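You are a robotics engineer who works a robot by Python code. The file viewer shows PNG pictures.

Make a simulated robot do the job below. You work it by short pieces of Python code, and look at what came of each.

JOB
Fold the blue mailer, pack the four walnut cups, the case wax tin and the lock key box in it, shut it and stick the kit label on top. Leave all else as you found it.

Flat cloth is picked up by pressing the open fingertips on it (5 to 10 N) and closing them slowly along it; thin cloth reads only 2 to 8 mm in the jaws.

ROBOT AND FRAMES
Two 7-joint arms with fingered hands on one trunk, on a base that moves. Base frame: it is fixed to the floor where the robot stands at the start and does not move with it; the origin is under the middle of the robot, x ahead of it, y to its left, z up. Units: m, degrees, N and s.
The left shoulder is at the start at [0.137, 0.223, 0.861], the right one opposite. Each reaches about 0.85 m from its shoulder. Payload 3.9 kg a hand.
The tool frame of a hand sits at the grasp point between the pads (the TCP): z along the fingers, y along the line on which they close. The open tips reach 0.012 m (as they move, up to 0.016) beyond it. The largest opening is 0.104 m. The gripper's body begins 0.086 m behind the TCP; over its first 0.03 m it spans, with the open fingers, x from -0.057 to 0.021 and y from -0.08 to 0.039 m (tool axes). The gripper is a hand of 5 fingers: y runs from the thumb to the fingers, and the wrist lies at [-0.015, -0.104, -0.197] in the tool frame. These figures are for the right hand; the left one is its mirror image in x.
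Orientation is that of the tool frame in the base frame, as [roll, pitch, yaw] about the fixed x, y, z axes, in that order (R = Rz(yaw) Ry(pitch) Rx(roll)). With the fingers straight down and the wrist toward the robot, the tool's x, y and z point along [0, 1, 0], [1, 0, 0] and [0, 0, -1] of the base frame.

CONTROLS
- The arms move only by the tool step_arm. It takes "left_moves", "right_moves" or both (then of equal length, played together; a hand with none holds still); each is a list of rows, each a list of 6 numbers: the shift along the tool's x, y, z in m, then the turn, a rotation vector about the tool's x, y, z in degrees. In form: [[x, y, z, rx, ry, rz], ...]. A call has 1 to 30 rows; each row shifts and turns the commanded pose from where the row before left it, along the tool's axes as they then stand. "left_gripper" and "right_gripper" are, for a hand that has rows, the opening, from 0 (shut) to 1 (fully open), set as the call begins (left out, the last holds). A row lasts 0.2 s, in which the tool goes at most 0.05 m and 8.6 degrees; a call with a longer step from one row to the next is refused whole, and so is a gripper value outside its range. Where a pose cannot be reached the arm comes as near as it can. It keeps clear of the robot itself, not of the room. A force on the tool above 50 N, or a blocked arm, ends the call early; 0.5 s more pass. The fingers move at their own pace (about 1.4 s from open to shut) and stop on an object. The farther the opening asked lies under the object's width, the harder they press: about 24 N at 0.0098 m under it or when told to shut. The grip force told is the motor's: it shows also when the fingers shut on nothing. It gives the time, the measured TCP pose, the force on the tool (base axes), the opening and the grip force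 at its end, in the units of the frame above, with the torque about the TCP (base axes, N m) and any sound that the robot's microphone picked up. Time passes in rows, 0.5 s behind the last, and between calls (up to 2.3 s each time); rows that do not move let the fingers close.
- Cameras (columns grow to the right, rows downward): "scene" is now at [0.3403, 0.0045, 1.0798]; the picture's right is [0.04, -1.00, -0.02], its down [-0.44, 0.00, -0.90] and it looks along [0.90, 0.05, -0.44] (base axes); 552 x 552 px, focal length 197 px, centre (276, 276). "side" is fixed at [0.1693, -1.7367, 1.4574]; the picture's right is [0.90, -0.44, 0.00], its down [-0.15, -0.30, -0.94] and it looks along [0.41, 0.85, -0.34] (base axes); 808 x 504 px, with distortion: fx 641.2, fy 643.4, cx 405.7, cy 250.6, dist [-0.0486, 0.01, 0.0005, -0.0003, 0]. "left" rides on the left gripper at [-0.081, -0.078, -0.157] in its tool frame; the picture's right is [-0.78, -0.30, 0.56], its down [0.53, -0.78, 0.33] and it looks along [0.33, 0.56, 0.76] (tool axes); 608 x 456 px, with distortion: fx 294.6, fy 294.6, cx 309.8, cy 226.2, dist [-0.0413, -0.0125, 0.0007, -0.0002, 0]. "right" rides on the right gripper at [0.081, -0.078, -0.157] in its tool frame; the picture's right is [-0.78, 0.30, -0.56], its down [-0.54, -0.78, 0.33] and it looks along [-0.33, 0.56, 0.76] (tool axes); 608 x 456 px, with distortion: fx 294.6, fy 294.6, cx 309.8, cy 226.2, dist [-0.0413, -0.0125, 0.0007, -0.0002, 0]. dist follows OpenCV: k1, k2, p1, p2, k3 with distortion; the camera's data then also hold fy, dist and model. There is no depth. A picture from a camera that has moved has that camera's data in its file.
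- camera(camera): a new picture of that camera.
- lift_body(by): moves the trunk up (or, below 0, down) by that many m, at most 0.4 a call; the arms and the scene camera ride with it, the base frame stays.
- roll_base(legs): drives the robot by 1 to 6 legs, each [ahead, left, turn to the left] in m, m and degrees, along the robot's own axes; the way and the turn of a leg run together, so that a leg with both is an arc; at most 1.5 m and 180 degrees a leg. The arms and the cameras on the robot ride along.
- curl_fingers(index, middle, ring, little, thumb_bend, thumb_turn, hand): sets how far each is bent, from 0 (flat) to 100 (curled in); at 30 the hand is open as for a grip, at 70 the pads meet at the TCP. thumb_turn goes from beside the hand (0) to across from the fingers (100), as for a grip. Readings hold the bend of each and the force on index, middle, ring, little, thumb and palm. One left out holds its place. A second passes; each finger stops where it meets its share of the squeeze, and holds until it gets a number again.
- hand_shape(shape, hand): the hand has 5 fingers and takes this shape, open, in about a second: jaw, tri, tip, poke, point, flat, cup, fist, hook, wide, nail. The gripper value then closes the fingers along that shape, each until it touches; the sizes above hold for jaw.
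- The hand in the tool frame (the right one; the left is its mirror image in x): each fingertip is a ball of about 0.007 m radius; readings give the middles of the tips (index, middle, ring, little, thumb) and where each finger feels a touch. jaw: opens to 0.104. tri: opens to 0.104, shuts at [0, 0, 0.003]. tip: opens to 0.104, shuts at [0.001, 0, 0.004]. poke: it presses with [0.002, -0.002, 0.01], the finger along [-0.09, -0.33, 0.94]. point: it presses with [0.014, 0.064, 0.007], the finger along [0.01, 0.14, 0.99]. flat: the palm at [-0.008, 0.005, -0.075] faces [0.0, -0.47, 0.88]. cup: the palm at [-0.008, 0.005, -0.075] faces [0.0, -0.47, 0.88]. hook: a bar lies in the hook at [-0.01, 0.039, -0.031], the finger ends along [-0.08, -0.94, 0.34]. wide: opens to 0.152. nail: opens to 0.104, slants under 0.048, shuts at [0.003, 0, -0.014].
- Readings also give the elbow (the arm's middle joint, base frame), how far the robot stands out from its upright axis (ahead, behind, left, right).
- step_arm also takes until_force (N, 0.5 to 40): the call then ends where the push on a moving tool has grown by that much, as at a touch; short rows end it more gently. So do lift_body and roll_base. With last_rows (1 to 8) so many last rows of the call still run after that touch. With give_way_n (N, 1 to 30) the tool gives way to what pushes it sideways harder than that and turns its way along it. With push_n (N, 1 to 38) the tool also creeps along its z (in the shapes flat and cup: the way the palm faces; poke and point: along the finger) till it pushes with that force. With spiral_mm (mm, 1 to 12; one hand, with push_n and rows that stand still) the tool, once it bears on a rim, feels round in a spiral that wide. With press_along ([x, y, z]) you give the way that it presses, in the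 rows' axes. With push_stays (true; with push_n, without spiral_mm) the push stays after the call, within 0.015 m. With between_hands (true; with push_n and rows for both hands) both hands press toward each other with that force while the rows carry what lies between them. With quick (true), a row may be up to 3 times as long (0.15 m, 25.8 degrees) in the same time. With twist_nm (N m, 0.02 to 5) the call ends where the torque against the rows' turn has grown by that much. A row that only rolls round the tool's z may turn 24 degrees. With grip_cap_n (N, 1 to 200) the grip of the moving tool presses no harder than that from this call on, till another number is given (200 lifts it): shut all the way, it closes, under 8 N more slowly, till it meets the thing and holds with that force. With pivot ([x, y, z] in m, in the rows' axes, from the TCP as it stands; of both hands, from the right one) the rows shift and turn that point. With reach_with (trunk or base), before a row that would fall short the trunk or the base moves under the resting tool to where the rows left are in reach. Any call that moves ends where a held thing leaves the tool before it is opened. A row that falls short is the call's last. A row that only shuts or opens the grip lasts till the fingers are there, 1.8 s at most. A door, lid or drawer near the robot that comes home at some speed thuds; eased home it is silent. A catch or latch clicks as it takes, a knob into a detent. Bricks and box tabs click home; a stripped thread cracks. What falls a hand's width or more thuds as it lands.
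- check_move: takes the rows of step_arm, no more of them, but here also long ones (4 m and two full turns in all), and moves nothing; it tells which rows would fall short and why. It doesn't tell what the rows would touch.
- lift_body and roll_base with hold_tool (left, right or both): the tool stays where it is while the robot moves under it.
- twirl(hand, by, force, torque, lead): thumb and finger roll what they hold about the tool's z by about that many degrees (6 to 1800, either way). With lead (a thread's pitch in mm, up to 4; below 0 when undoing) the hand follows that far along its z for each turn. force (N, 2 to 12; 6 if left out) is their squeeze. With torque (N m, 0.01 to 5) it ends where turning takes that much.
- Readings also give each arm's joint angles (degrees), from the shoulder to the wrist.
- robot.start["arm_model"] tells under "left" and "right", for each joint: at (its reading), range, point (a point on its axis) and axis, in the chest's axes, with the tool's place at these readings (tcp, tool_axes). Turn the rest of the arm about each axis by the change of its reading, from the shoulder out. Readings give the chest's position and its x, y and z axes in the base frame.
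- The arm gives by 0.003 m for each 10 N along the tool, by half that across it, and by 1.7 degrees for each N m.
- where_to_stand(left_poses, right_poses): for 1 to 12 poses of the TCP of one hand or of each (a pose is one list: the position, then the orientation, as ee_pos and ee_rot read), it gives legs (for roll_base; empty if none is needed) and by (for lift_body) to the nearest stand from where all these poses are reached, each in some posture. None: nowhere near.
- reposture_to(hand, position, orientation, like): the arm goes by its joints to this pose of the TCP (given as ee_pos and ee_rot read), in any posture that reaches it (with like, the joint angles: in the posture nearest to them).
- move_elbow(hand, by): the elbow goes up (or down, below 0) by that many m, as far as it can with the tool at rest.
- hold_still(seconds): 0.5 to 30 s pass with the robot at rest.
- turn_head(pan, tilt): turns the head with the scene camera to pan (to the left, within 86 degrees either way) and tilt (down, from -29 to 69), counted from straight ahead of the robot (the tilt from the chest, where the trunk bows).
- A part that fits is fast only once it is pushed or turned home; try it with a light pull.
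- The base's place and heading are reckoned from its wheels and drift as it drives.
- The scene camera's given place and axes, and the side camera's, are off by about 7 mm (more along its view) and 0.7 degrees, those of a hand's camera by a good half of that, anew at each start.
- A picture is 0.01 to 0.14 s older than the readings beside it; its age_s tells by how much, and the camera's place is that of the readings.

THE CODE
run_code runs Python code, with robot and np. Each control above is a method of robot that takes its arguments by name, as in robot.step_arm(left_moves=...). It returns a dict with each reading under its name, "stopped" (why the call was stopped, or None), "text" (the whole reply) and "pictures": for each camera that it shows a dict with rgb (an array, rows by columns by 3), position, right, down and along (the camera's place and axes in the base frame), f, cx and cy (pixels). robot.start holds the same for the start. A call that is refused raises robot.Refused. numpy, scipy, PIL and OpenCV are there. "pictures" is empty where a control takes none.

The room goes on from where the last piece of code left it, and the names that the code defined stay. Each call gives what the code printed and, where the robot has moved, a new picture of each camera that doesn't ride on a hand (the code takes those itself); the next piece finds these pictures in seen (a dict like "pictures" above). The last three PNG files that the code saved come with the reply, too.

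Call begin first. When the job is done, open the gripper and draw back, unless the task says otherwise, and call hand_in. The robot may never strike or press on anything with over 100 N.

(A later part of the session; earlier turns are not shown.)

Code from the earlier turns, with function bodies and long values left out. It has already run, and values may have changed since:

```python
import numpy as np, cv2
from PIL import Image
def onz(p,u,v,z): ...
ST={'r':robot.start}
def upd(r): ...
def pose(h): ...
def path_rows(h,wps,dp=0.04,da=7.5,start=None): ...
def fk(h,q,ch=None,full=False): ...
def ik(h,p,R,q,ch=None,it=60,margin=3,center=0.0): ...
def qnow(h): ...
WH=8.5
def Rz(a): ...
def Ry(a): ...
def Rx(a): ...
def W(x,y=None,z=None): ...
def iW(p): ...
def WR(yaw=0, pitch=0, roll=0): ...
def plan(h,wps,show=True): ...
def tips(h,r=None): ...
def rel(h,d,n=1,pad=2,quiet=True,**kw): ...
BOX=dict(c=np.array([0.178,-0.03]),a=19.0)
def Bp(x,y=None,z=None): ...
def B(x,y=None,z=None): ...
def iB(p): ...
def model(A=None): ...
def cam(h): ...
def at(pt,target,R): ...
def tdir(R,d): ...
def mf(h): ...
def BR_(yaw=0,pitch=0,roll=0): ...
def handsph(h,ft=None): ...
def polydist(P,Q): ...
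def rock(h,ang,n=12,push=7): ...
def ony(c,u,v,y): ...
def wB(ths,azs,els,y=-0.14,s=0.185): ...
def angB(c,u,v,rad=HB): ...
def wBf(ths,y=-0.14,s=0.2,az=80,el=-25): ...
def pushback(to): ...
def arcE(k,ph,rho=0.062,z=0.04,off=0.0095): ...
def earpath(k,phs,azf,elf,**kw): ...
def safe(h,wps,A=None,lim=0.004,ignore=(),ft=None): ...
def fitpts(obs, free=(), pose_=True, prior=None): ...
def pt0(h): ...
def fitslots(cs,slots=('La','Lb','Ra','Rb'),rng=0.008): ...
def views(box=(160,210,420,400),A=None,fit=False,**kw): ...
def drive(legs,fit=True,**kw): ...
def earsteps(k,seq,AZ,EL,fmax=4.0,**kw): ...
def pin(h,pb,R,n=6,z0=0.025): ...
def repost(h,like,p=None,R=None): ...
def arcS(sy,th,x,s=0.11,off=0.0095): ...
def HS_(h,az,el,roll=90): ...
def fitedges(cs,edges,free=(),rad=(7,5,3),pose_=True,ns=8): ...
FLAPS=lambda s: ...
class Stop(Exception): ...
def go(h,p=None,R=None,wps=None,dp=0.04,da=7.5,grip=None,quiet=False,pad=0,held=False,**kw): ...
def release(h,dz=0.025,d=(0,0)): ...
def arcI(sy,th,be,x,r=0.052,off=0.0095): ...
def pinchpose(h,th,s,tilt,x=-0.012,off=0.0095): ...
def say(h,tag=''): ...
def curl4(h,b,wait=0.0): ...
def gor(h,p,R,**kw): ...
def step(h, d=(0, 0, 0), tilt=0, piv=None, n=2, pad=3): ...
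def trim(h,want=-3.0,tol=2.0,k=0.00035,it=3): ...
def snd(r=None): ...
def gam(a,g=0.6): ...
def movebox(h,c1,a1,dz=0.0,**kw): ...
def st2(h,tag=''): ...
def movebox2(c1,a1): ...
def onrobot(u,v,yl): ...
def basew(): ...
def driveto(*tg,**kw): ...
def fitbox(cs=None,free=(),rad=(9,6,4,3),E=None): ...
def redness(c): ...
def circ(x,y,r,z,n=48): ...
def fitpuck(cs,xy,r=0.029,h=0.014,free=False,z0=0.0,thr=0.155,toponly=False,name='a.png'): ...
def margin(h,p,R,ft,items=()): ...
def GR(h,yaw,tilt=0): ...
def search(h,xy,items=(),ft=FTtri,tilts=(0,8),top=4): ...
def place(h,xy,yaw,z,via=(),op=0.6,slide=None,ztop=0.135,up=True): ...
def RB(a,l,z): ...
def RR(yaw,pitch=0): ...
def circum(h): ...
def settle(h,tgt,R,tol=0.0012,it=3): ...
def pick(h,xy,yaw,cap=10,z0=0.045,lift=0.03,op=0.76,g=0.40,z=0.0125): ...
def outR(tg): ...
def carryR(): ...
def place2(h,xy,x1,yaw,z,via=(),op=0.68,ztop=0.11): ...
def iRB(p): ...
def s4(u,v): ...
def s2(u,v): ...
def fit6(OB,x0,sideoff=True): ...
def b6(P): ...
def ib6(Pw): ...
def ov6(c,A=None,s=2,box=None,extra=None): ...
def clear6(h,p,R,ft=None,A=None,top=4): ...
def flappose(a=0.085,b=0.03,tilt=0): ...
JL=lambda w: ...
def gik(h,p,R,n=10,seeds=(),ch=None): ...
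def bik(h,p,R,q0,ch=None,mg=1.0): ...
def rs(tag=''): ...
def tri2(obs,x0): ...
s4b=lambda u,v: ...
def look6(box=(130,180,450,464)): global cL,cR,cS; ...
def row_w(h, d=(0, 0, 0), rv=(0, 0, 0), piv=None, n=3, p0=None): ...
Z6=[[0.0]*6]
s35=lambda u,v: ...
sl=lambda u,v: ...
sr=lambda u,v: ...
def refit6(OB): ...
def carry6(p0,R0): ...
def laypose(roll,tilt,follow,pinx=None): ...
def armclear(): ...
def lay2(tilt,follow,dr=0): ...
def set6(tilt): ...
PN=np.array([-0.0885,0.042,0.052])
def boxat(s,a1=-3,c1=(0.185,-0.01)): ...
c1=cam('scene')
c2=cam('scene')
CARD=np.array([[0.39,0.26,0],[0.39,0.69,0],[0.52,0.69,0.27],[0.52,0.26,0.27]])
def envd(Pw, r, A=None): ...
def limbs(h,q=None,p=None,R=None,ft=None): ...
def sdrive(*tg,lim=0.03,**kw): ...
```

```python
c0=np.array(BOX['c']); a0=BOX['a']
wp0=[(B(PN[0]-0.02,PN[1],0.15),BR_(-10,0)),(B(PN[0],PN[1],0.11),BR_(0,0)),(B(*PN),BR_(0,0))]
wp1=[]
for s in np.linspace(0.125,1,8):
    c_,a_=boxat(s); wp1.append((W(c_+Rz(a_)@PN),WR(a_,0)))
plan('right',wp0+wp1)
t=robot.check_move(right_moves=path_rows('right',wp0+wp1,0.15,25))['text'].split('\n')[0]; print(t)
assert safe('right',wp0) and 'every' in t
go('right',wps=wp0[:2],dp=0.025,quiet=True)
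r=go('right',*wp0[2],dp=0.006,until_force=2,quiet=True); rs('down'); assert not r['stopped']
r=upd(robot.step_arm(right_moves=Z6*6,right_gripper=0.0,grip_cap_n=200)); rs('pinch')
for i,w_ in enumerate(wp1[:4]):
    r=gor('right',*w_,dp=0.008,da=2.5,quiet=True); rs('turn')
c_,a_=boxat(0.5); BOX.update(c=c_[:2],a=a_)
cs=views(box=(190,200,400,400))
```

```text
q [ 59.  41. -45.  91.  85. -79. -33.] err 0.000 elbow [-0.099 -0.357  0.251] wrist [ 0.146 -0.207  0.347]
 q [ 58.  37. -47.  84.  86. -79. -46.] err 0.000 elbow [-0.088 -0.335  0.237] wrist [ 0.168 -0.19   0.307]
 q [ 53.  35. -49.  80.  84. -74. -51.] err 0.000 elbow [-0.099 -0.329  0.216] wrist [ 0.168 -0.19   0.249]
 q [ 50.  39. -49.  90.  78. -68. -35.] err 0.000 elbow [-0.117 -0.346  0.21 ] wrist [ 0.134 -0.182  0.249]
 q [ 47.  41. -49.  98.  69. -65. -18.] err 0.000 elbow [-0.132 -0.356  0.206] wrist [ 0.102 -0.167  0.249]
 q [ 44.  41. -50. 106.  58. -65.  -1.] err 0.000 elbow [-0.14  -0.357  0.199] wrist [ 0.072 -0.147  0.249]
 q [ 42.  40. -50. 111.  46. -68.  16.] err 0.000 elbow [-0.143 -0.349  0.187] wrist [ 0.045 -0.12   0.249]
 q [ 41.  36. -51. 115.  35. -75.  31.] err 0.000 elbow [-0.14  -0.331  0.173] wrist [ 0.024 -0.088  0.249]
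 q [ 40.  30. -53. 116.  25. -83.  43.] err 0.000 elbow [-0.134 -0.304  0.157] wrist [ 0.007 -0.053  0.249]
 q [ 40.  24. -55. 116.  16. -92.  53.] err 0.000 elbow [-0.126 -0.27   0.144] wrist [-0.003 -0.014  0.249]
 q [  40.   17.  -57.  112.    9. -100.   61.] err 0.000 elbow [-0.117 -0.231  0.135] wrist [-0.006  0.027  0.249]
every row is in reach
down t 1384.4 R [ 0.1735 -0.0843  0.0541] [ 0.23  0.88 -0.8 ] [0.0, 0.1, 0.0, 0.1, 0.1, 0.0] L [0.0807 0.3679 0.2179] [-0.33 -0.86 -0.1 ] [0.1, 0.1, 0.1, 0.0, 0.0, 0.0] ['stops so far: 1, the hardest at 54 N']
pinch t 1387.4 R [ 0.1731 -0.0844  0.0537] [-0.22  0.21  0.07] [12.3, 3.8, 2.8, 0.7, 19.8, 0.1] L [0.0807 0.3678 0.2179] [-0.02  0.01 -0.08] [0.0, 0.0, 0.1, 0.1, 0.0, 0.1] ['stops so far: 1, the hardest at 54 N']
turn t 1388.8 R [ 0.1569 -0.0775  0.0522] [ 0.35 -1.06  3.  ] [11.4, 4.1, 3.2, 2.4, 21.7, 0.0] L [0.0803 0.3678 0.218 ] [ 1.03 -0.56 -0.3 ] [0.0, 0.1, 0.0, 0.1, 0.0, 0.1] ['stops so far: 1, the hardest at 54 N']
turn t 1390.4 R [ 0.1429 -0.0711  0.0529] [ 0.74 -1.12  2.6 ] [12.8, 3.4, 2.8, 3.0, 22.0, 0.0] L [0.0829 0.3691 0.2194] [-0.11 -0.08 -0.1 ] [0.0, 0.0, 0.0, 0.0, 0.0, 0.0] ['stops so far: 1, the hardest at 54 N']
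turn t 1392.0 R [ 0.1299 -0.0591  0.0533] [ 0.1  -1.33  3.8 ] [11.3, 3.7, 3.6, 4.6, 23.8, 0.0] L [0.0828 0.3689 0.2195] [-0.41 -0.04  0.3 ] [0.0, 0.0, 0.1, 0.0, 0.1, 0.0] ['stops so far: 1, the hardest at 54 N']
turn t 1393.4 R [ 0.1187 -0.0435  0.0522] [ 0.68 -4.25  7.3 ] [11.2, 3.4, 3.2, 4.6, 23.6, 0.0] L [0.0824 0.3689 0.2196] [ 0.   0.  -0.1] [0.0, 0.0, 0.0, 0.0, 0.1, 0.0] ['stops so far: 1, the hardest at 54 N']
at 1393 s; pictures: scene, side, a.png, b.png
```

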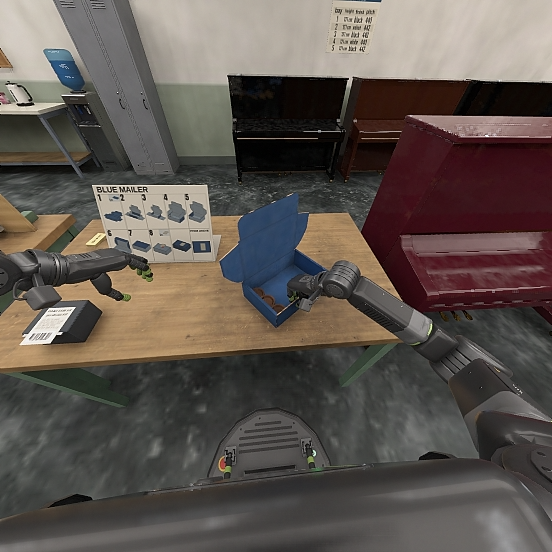

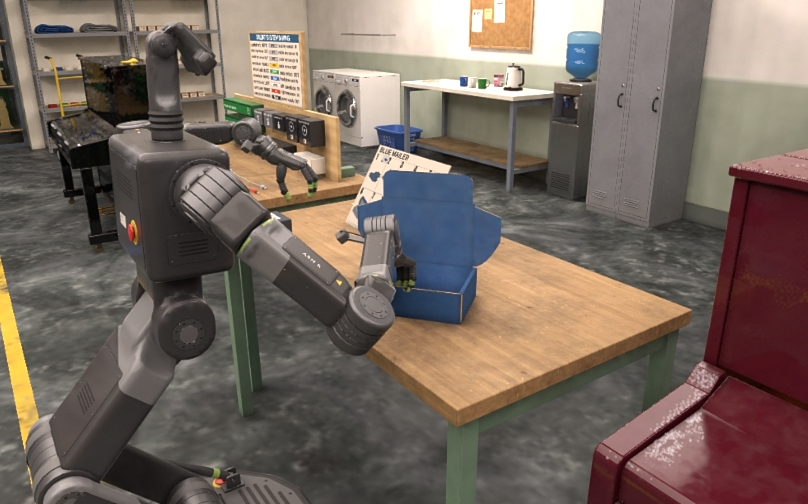

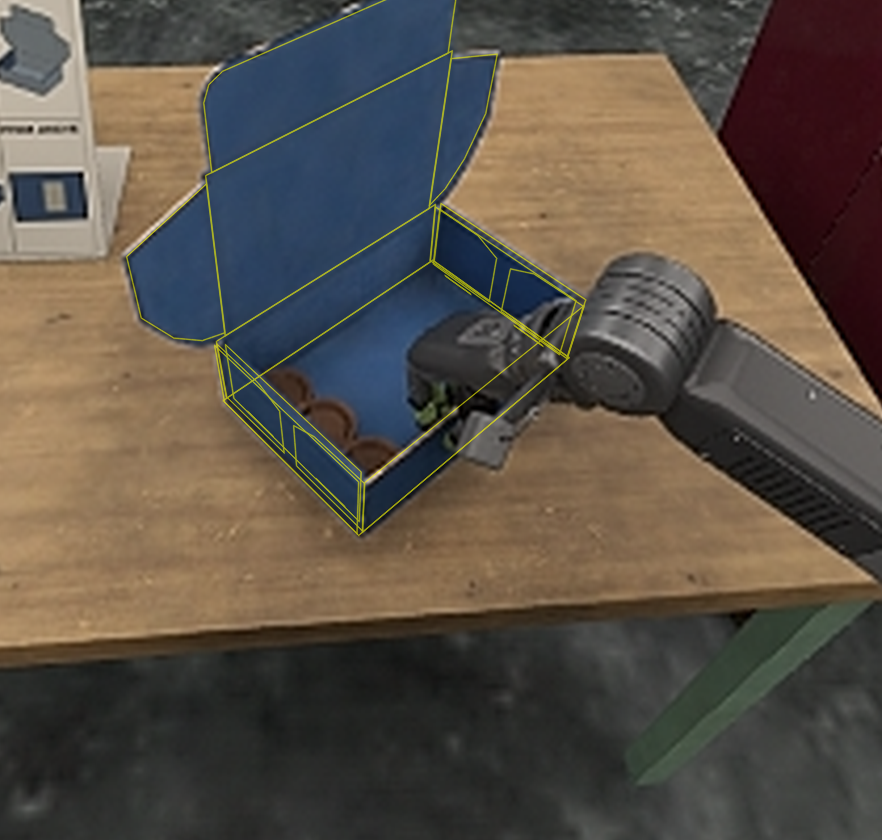

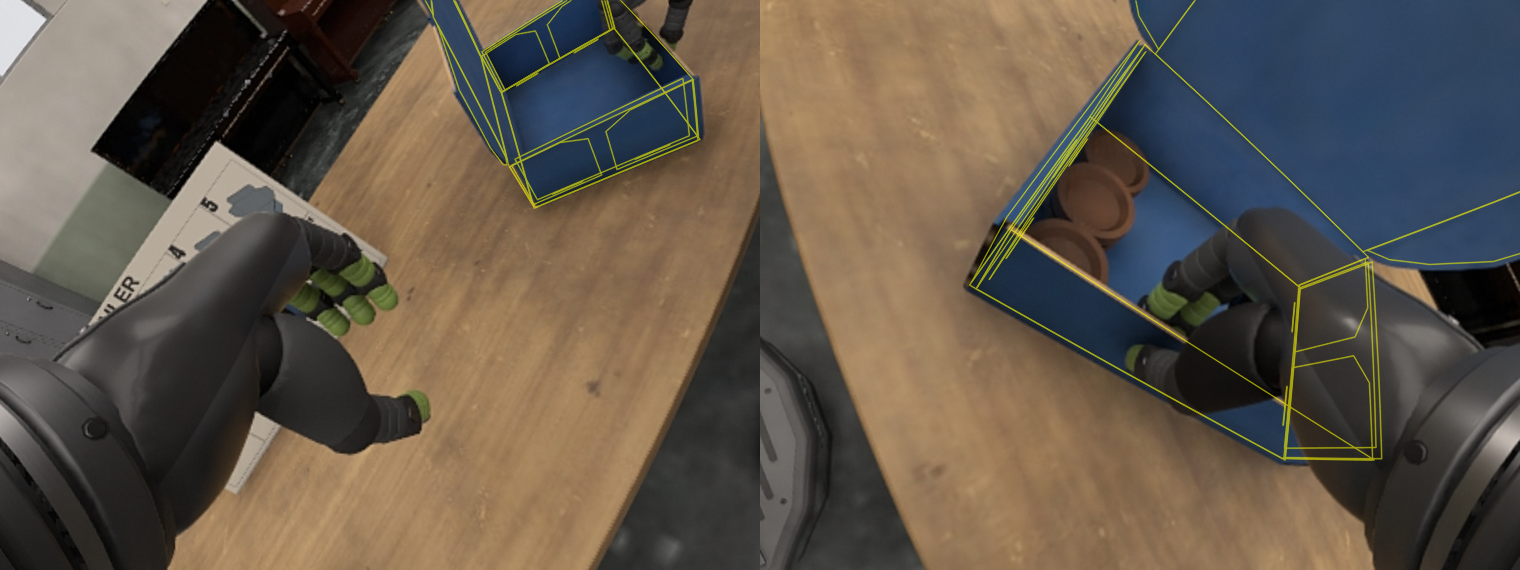

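```python
rel('right',(0,0,0.002)); rs()
for i,w_ in enumerate(wp1[4:]):
    r=gor('right',w_[0]+[0,0,0.0022],w_[1],dp=0.008,da=2.5,quiet=True); rs('turn')
c_,a_=boxat(1); BOX.update(c=c_[:2],a=a_)
r=upd(robot.step_arm(right_moves=Z6*4,right_gripper=0.3)); rs('open')
release('right',dz=0.075); rs('up')
cs=fitbox(free=('Lid','DR','DL','F')); cs=views(box=(170,190,380,390)); Image.fromarray(cs[2]['rgb']).resize((1216,912),Image.LANCZOS).save('c.png'); print(qnow('right'))
```

```text
t 1394.1 R [ 0.1174 -0.044   0.0509] [ 0.59 -1.38  3.84] [11.7, 3.5, 3.2, 3.6, 22.4, 0.0] L [0.0827 0.369  0.2195] [-0.24 -0.05  0.03] [0.1, 0.1, 0.0, 0.0, 0.0, 0.0] ['stops so far: 1, the hardest at 54 N']
turn t 1395.5 R [ 0.1086 -0.0247  0.054 ] [ 0.08 -0.11 -0.5 ] [13.0, 2.5, 2.3, 2.1, 20.0, 0.0] L [0.0829 0.3695 0.2193] [-0.09  0.72  0.1 ] [0.0, 0.1, 0.1, 0.0, 0.1, 0.0] ['stops so far: 1, the hardest at 54 N']
turn t 1397.0 R [ 0.1042 -0.0058  0.0548] [-0.28  0.14  0.2 ] [12.4, 2.9, 2.2, 1.3, 19.0, 0.1] L [0.083  0.3694 0.2192] [-0.06 -0.4  -0.1 ] [0.0, 0.0, 0.1, 0.0, 0.0, 0.0] ['stops so far: 1, the hardest at 54 N']
turn t 1398.1 R [0.0989 0.0131 0.0524] [-0.69  0.1   0.1 ] [13.0, 3.0, 2.2, 1.2, 19.2, 0.0] L [0.0828 0.3695 0.2193] [ 0.26  0.37 -0.6 ] [0.0, 0.0, 0.0, 0.1, 0.1, 0.1] ['stops so far: 1, the hardest at 54 N']
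turn t 1399.4 R [0.0994 0.038  0.0536] [-0.16 -1.09 -0.2 ] [13.4, 3.1, 2.0, 1.1, 19.5, 0.0] L [0.0813 0.3691 0.2185] [-0.46  0.27  0.3 ] [0.1, 0.0, 0.0, 0.1, 0.1, 0.0] ['stops so far: 1, the hardest at 54 N']
open t 1401.5 R [0.0992 0.0376 0.0538] [-0.07  0.01 -0.42] [0.0, 0.0, 0.0, 0.0, 0.1, 0.0] L [0.0811 0.3687 0.2186] [ 0.08 -0.27  0.11] [0.1, 0.1, 0.0, 0.1, 0.0, 0.1] ['stops so far: 1, the hardest at 54 N']
up t 1403.5 R [0.0995 0.037  0.1294] [ 0.98  0.46 -0.3 ] [0.0, 0.1, 0.0, 0.0, 0.1, 0.0] L [0.0813 0.3687 0.2185] [ 0.72  0.09 -0.5 ] [0.0, 0.0, 0.0, 0.0, 0.1, 0.0] ['stops so far: 1, the hardest at 54 N']
edges {'c': array([ 0.1757, -0.0201]), 'a': -8.495839870339697} {'Lid': 1.9, 'DR': 4.7, 'DL': -2.1, 'F': 90.0} 145 0.62
[  45.8   12.4  -50.1  117.3   12.6 -112.8   57.2]
at 1404 s; pictures: scene, side, a.png, b.png, c.png
```

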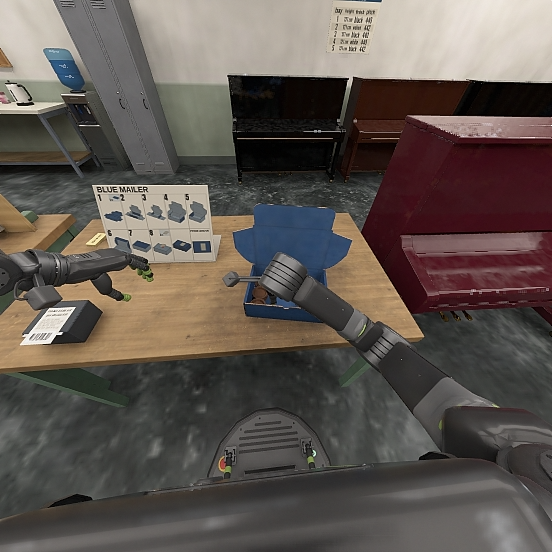

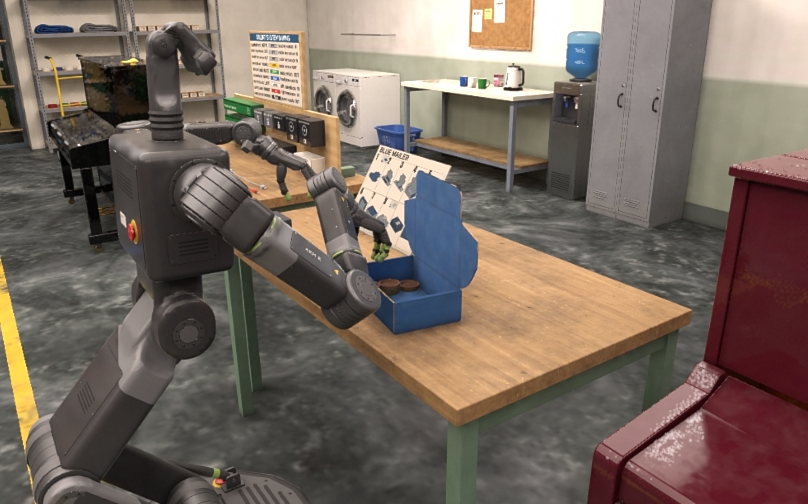

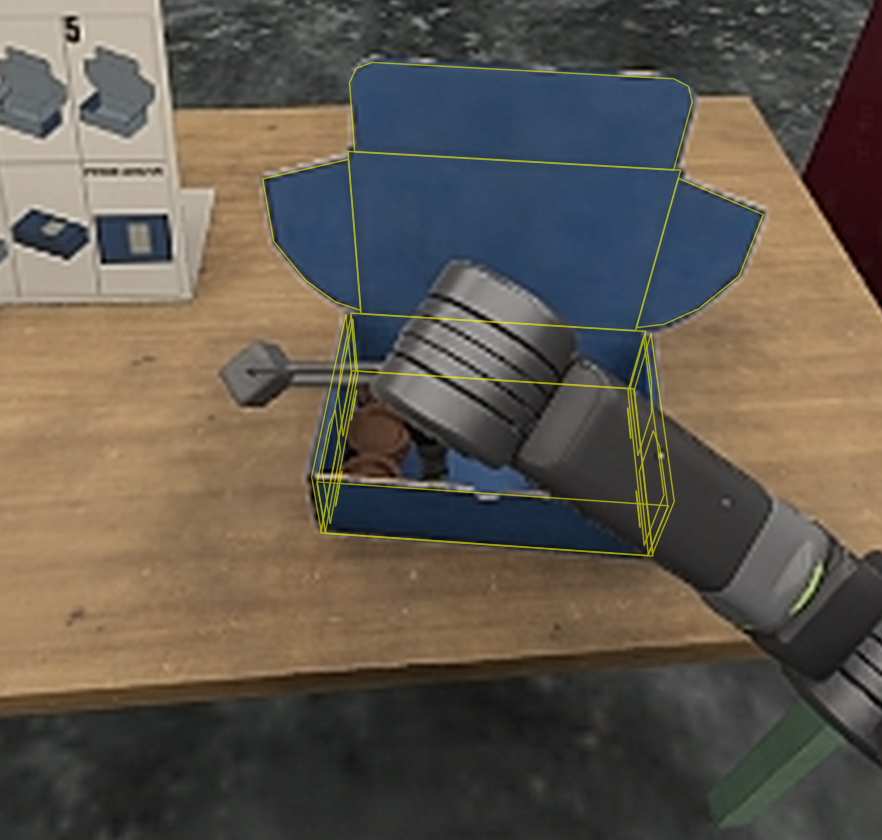

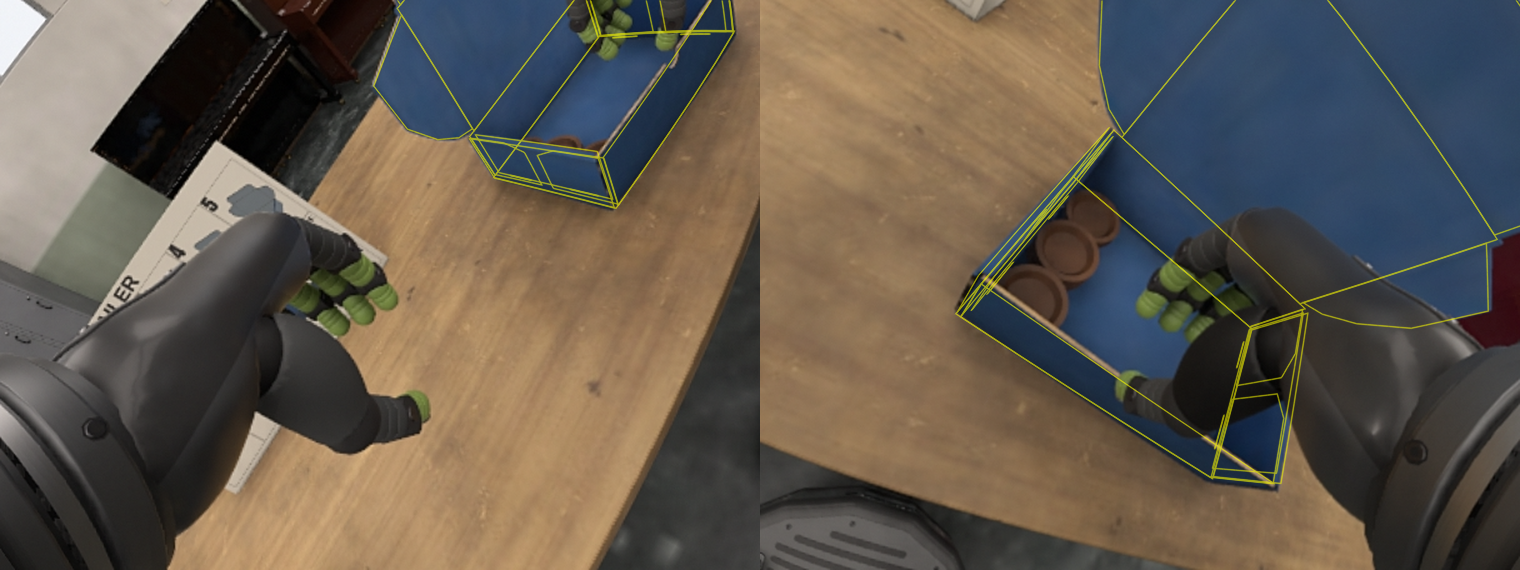

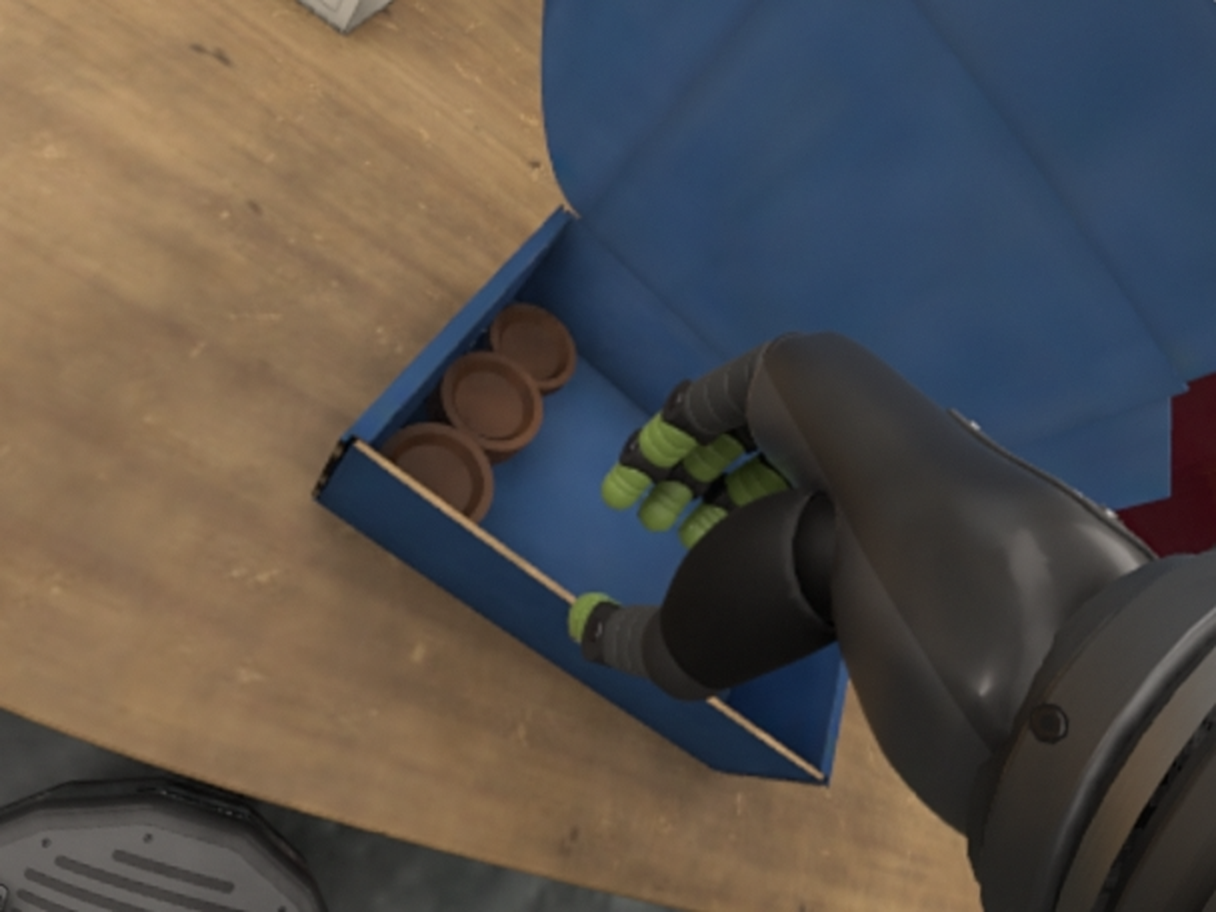

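```python
def onbox(c,u,v,z): return iB(onz(c,u,v,W(0,0,z)[2]))[:2].round(4)
cR=cs[2]
ITB={'A':(onbox(cR,533/2,347/2,0.016),0.016),'B':(onbox(cR,491/2,401/2,0.029),0.029),'C':(onbox(cR,437/2,477/2,0.034),0.034)}; print(ITB)
w=[(B(-0.09,-0.06,0.17),BR_(25,5))]; assert safe('right',w,lim=0.015); go('right',wps=w,quiet=True)
upd(robot.hand_shape(shape='poke',hand='right')); FT_POKE=np.array(ST['r']['right_fingertips']); print(FT_POKE.tolist())
pt0('right'); FT_PT=np.array(ST['r']['right_fingertips']); print(qnow('right'))
```

```text
{'A': (array([0.0521, 0.0953]), 0.016), 'B': (array([-0.0041,  0.0977]), 0.029), 'C': (array([-0.0578,  0.0978]), 0.034)}
[[0.0016, 0.0076, 0.005], [-0.009, -0.0043, -0.0418], [-0.0244, -0.0071, -0.0523], [-0.0373, -0.0084, -0.056], [0.0099, 0.0009, -0.038]]
right [[0.0097, 0.0765, -0.0065], [-0.0102, -0.0074, -0.0572], [-0.0255, -0.0107, -0.063], [-0.0373, -0.0101, -0.0668], [0.0232, 0.0354, -0.0347]]
[ 38.9  35.  -32.5 133.9  34.5 -98.8  37.9]
at 1410 s; pictures: scene, side
```

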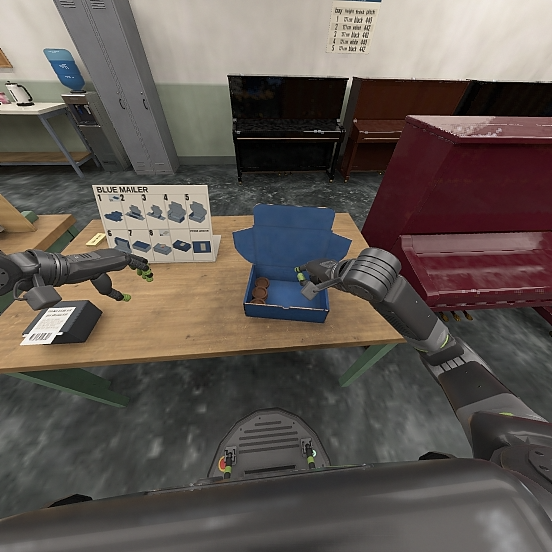

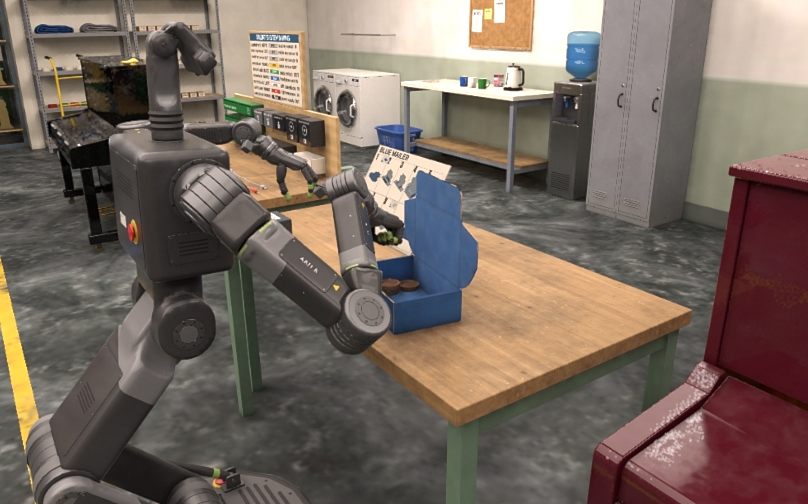

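```python
upd(robot.curl_fingers(index=0,middle=100,ring=100,little=100,thumb_bend=100,thumb_turn=63,hand='right')); upd(robot.hold_still(seconds=1)); FT_PT=np.array(ST['r']['right_fingertips']); print(FT_PT.tolist(),ST['r']['right_bend'])
def boxmargin(h,p,R,ft,A=None,skip=('indextip',),items=()):
    C,r,nm=handsph(h,ft); P=iB(p+C@R.T); nm=np.array(nm); best=(9,''); keep=~np.isin(nm,skip)
    for k,Q in model(A).items():
        if k.startswith(('slot','e')): continue
        d=(polydist(P,Q)-r-0.0015); d[~keep]=9; i=d.argmin()
        if d[i]<best[0]: best=(d[i],k+'-'+nm[i])
    for (x_,y_,r_,h_) in items:
        d=np.hypot(np.maximum(np.hypot(P[:,0]-x_,P[:,1]-y_)-r_,0),np.maximum(P[:,2]-h_,0))-r; d[~keep]=9; i=d.argmin()
        if d[i]<best[0]: best=(d[i],'item-'+nm[i])
    return best
res=[]
for yaw in (10,25,40,55,70,85):
    for pitch in (-35,-20,-5):
        for roll in (-15,0,15):
            R=BR_(yaw,0)@Rx(-pitch)@Ry(roll); m=[]
            for pt in ((0.054,0.093,0.018),(0.045,-0.055,0.018),(-0.055,0.095,0.036)):
                m.append(boxmargin('right',at(FT_PT[0],Bp(*pt),R),R,FT_PT))
            p=at(FT_PT[0],Bp(0.054,0.093,0.018),R); q,e1,e2=ik('right',p,R,qnow('right'))
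            res.append((min(x[0] for x in m),yaw,pitch,roll,[(round(1000*x[0]),x[1]) for x in m],round(e1+e2*0.003,3),q.round().tolist()))
for x in sorted(res,key=lambda t:-t[0])[:14]: print(x[1:])
```

```text
[[0.0111, 0.0963, -0.0244], [-0.0102, -0.0074, -0.0572], [-0.0255, -0.0107, -0.063], [-0.0373, -0.0101, -0.0668], [0.0232, 0.0354, -0.0347]] [1.0, 100.0, 100.0, 100.0, 100.0, 82.0]
(10, -20, -15, [(16, 'IL-thumb'), (10, 'IR-little'), (5, 'F-index')], np.float64(0.0), [61.0, 9.0, -69.0, 80.0, 35.0, -100.0, 51.0])
(10, -35, -15, [(14, 'IL-thumb'), (18, 'IR-little'), (5, 'F-thumbtip')], np.float64(0.0), [70.0, 3.0, -70.0, 63.0, 51.0, -102.0, 42.0])
(25, -35, -15, [(17, 'IL-index'), (13, 'IR-little'), (5, 'F-thumbtip')], np.float64(0.0), [70.0, 7.0, -71.0, 66.0, 51.0, -99.0, 27.0])
(10, -35, 0, [(17, 'IL-thumb'), (5, 'IR-little'), (3, 'F-thumbtip')], np.float64(0.0), [65.0, 9.0, -63.0, 69.0, 55.0, -97.0, 49.0])
(40, -35, -15, [(11, 'Lid-palm'), (8, 'IR-ring'), (1, 'F-thumbtip')], np.float64(0.0), [66.0, 8.0, -64.0, 68.0, 45.0, -99.0, 9.0])
(10, -20, 0, [(19, 'IL-thumb'), (0, 'IR-little'), (7, 'F-middle')], np.float64(0.0), [50.0, 10.0, -53.0, 85.0, 31.0, -96.0, 49.0])
(25, -20, -15, [(22, 'IL-index'), (-1, 'IR-little'), (3, 'F-middle')], np.float64(0.0), [53.0, 10.0, -56.0, 84.0, 26.0, -99.0, 28.0])
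(25, -35, 0, [(20, 'Lid-palm'), (-2, 'IR-little'), (1, 'F-middle')], np.float64(0.0), [62.0, 9.0, -56.0, 67.0, 50.0, -100.0, 29.0])
(40, -35, 0, [(5, 'Lid-palm'), (-4, 'IR-little'), (-1, 'F-thumbtip')], np.float64(0.0), [61.0, 7.0, -51.0, 64.0, 46.0, -100.0, 9.0])
(55, -35, -15, [(2, 'Lid-palm'), (5, 'IR-middle'), (-5, 'F-thumbtip')], np.float64(0.0), [64.0, 9.0, -60.0, 67.0, 42.0, -97.0, -9.0])
(10, -35, 15, [(21, 'IL-thumb'), (-5, 'IR-little'), (2, 'F-thumbtip')], np.float64(0.0), [55.0, 11.0, -48.0, 75.0, 51.0, -96.0, 51.0])
(10, -5, 0, [(18, 'F-thumb'), (-3, 'IR-little'), (-6, 'F-index')], np.float64(0.0), [38.0, 11.0, -50.0, 95.0, 10.0, -88.0, 49.0])
(70, -35, -15, [(-6, 'Lid-palm'), (3, 'IR-middle'), (-6, 'F-thumbtip')], np.float64(0.0), [66.0, 10.0, -62.0, 65.0, 46.0, -92.0, -25.0])
(55, -20, -15, [(17, 'Lid-palm'), (-8, 'SR-ring'), (0, 'F-middle')], np.float64(0.0), [55.0, 18.0, -56.0, 83.0, 38.0, -85.0, -4.0])
at 1413 s; pictures: scene, side
```

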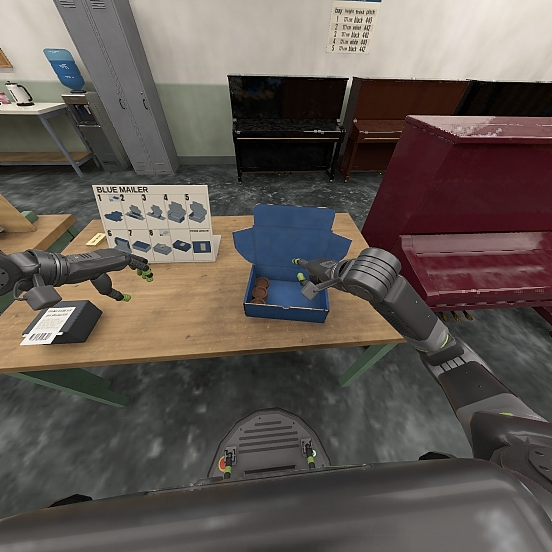

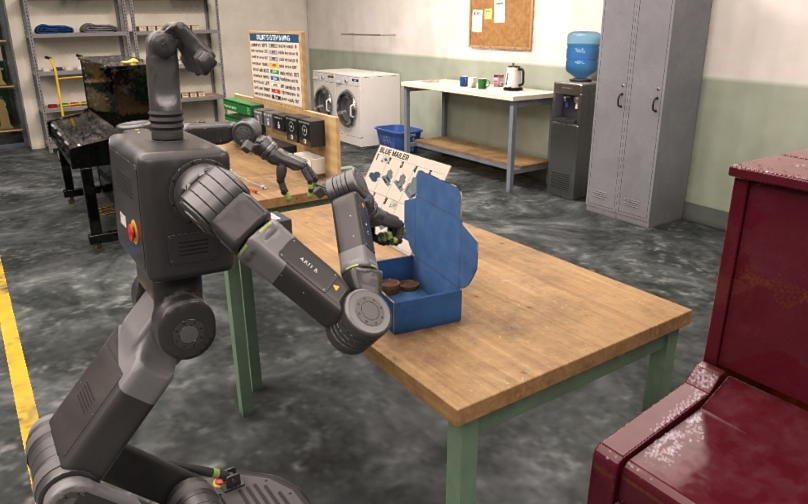

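```python
PATHS={'A':((0.054,0.094,0.018),(0.052,-0.06,0.018)),'B':((-0.004,0.097,0.031),(0.048,0.0,0.018)),'C':((-0.057,0.097,0.036),(0.035,0.06,0.018))}
for key,pts_ in PATHS.items():
    res=[]
    for yaw in (0,15,30,45,60):
        for pitch in (-10,0,10,20):
            for roll in (-10,0,10):
                R=BR_(yaw,0)@Rx(-pitch)@Ry(roll)
                m=[boxmargin('right',at(FT_POKE[0],Bp(*pt),R),R,FT_POKE) for pt in pts_]
                res.append((min(x[0] for x in m),yaw,pitch,roll,[(round(1000*x[0]),x[1]) for x in m]))
    print(key)
    for x in sorted(res,key=lambda t:-t[0])[:5]:
        R=BR_(x[1],0)@Rx(-x[2])@Ry(x[3]); q,e1,e2=ik('right',at(FT_POKE[0],Bp(*pts_[0]),R),R,qnow('right')); print('  ',x[1:],round(e1+e2*0.003,3),q.round())
```

```text
A
   (30, 20, -10, [(10, 'IL-index'), (11, 'IR-cuff')]) 0.0 [ 38.  13. -53.  89.  -4. -57.  37.]
   (15, 20, 0, [(10, 'Bk-middle'), (11, 'IR-littletip')]) 0.0 [ 36.  10. -50.  88.  -9. -62.  50.]
   (15, 20, -10, [(8, 'IL-index'), (14, 'Bk-middle')]) 0.0 [ 40.   7. -56.  85. -15. -70.  52.]
   (45, 20, -10, [(7, 'Lid-little'), (5, 'IR-cuff')]) 0.0 [ 39.  18. -51.  88.  15. -46.  18.]
   (30, 20, 0, [(7, 'Bk-little'), (5, 'IR-cuff')]) 0.0 [ 37.  15. -47.  89.   8. -50.  32.]
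B
   (0, 10, 10, [(12, 'IL-thumb'), (10, 'Bk-middle')]) 0.0 [ 34.   8. -49.  98.  -6. -80.  62.]
   (15, 10, 0, [(10, 'F-thumb'), (8, 'Bk-middle')]) 0.0 [ 38.  11. -52.  97.   0. -78.  49.]
   (60, 20, -10, [(11, 'IL-middle'), (7, 'Lid-little')]) 0.0 [ 38.  25. -53.  98.  31. -44.   3.]
   (30, 20, 10, [(7, 'F-thumb'), (6, 'Bk-little')]) 0.0 [ 30.  19. -44. 100.  15. -51.  32.]
   (30, 10, -10, [(6, 'IL-index'), (10, 'Lid-little')]) 0.0 [ 41.  13. -56.  98.   4. -75.  36.]
C
   (15, 0, 10, [(-1, 'F-thumb'), (3, 'Lid-palm')]) 0.0 [ 35.  13. -48. 105.  13. -84.  50.]
   (0, 0, 10, [(-2, 'F-thumb'), (9, 'Lid-palm')]) 0.0 [ 34.   8. -50. 104.   2. -92.  63.]
   (30, -10, -10, [(-2, 'IL-index'), (-2, 'Lid-palm')]) 0.0 [ 48.   8. -58.  95.  20. -95.  33.]
   (30, 0, 0, [(-2, 'F-thumb'), (4, 'Lid-palm')]) 0.0 [ 40.  14. -52. 103.  18. -83.  36.]
   (15, 0, 0, [(-3, 'F-thumb'), (7, 'Lid-palm')]) 0.0 [ 39.  10. -54. 102.   8. -91.  49.]
at 1413 s; pictures: none, as the robot has not moved
```

```python
upd(robot.hand_shape(shape='poke',hand='right')); upd(robot.hold_still(seconds=0.8)); FT_POKE=np.array(ST['r']['right_fingertips']); print(FT_POKE.tolist())
def PK(yaw,pitch,roll): return BR_(yaw,0)@Rx(-pitch)@Ry(roll)
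def tipb(h='right',i=0): return iB(W(tips(h)[i]))
def okpath(h,wps,lim=0.004,ignore=('base','table')):
    t=robot.check_move(**{h+'_moves':path_rows(h,wps,0.15,25)})['text'].split('\n')[0]
    if 'every' not in t: raise Stop(t)
    if not safe(h,wps,lim=lim,ignore=ignore): raise Stop('close')
def drag(xy,z,to,R,via=(),n=2.0,up=0.10,dxa=(0,0)):
    T=FT_POKE[0]; P=lambda x,y,z_: at(T,Bp(x,y,z_),R)
    w=list(via)+[(P(xy[0]+dxa[0],xy[1]+dxa[1],0.115),R),(P(xy[0],xy[1],z+0.016),R)]
    okpath('right',w+[(P(xy[0],xy[1],z),R)]+[(P(t_[0],t_[1],z),R) for t_ in to])
    go('right',wps=w,dp=0.02,quiet=True,pad=2); print('above',tipb().round(4),mf('right'))
    r=go('right',P(xy[0],xy[1],z-0.006),R,dp=0.003,until_force=1.5,quiet=True); print('touch',tipb().round(4),mf('right'),r['stopped'] is not None,r['right_finger forces'])
    zz=tipb()[2]; rows=path_rows('right',[(P(t_[0],t_[1],zz),R) for t_ in to],0.008,5)
    r=upd(robot.step_arm(right_moves=Z6*2+rows,push_n=n,press_along=tdir(R,(0,0,-1)))); print('slid',tipb().round(4),mf('right'),r['stopped'],r['right_finger forces'],snd()[:-1])
    p,_=pose('right'); gor('right',p+[0,0,0.02],R,dp=0.01,quiet=True); gor('right',p+Rz(WH+BOX['a'])@[-0.02,0,up],R,dp=0.025,quiet=True)
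drag((0.053,0.094),0.018,[(0.048,0.04),(0.048,-0.062)],PK(22,20,-5),dxa=(-0.02,-0.015))
cs=views(box=(170,190,380,390)); Image.fromarray(cs[2]['rgb']).resize((1216,912),Image.LANCZOS).save('c.png')
```

```text
[[0.0022, 0.0019, 0.0033], [-0.0094, -0.0041, -0.0471], [-0.0249, -0.0076, -0.0542], [-0.0367, -0.0094, -0.062], [0.0072, -0.0027, -0.0401]]
above [0.0519 0.0961 0.0341] [ 0.29 -0.05 -0.12]
touch [0.0528 0.0937 0.016 ] [-0.36  0.96  0.1 ] True [0.0, 0.0, 0.0, 0.0, 0.7, 0.0]
slid [ 0.0453 -0.0637  0.0153] [0.98 0.46 2.7 ] None [2.5, 0.0, 0.0, 0.0, 0.1, 0.1] []
at 1428 s; pictures: scene, side, a.png, b.png, c.png
```

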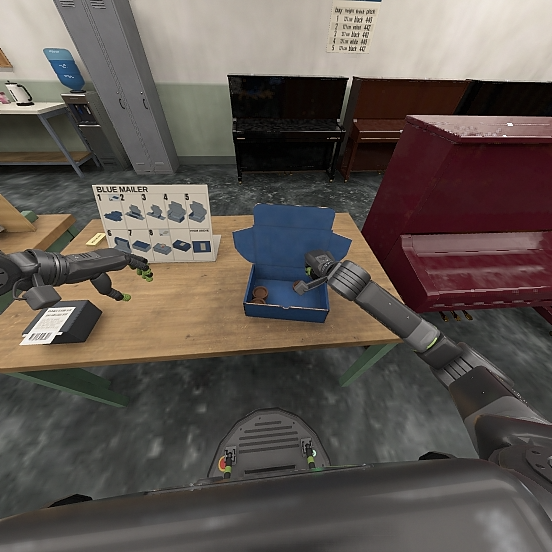

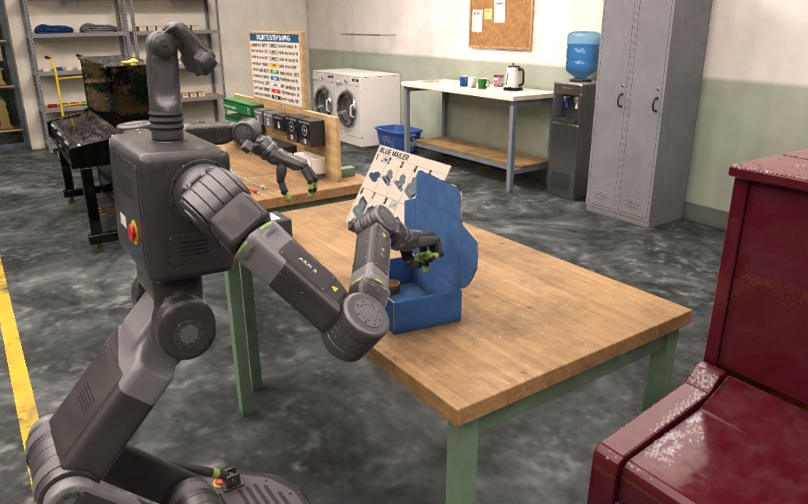

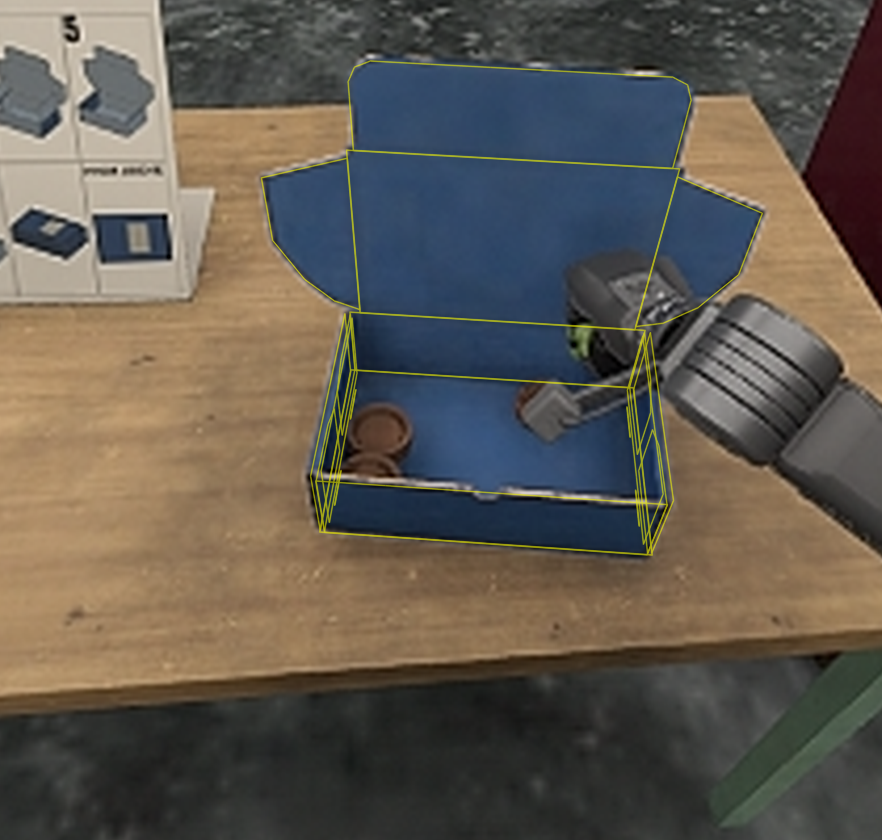

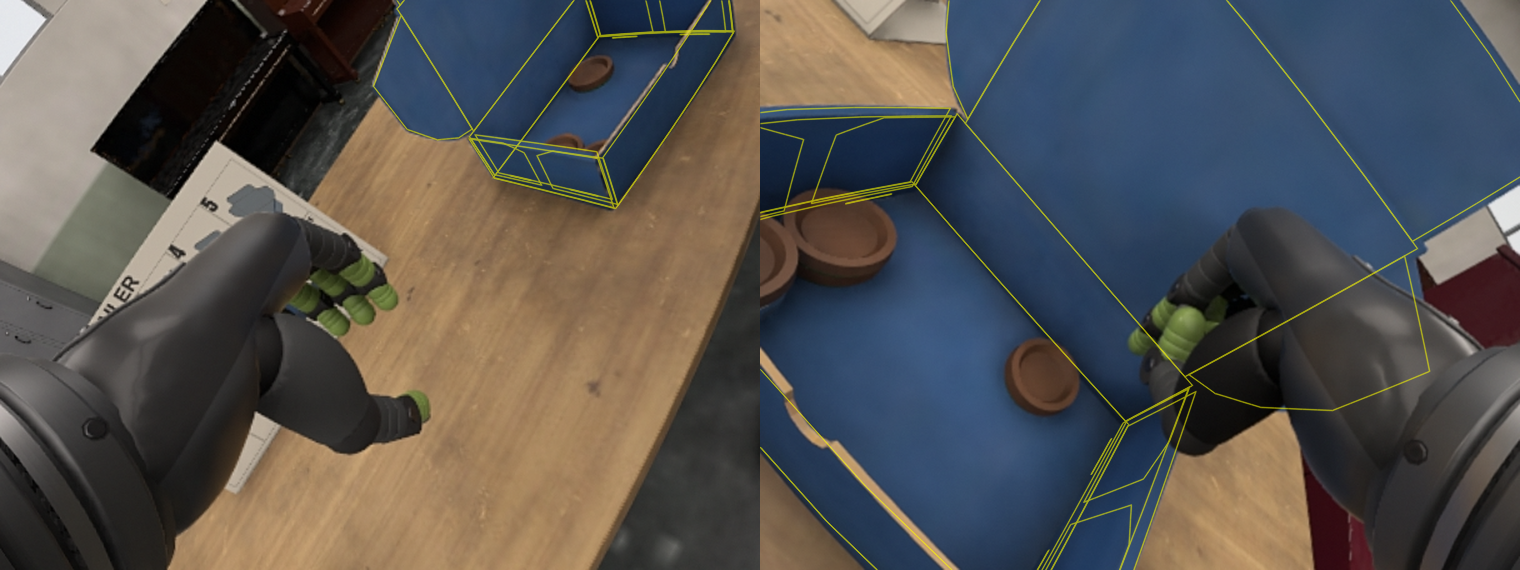

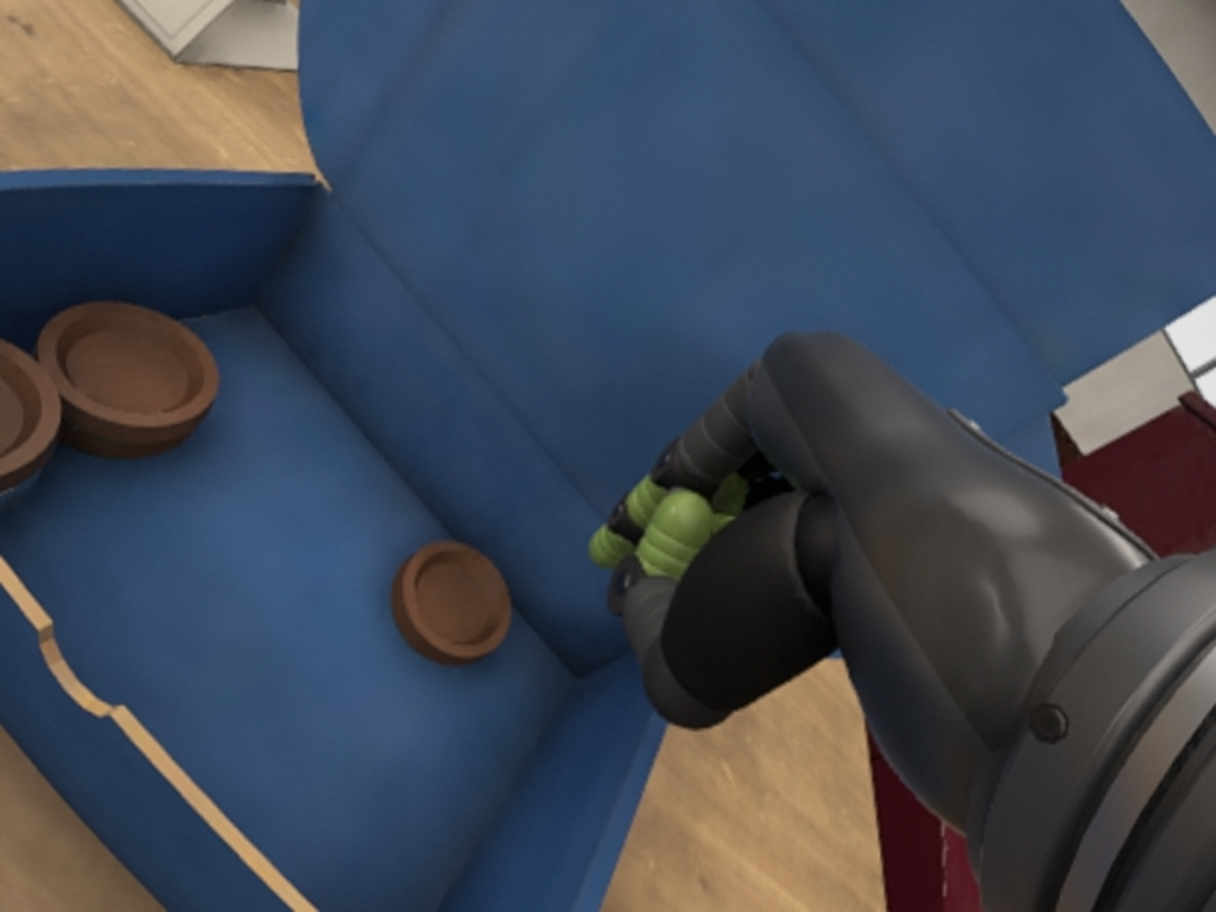

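```python
cR=cs[2]; print(onbox(cR,453/2,597/2,0.016),onbox(cR,127/2,364/2,0.029))
drag((0.0,0.090),0.029,[(0.018,0.068)],PK(25,15,0),dxa=(0.0,-0.015))
cs=views(box=(170,190,380,390)); Image.fromarray(cs[2]['rgb']).resize((1216,912),Image.LANCZOS).save('c.png')
```

```text
[ 0.0466 -0.0494] [-0.0031  0.0938]
above [-0.0008  0.0909  0.0462] [ 0.25  0.27 -0.2 ]
touch [-0.0025  0.0902  0.0285] [-0.5   1.39  0.8 ] True [0.3, 0.0, 0.1, 0.0, 0.0, 0.1]
slid [0.0138 0.0651 0.0285] [-0.49  0.07  1.7 ] None [2.1, 0.0, 0.1, 0.0, 0.1, 0.0] []
at 1437 s; pictures: scene, side, a.png, b.png, c.png
```

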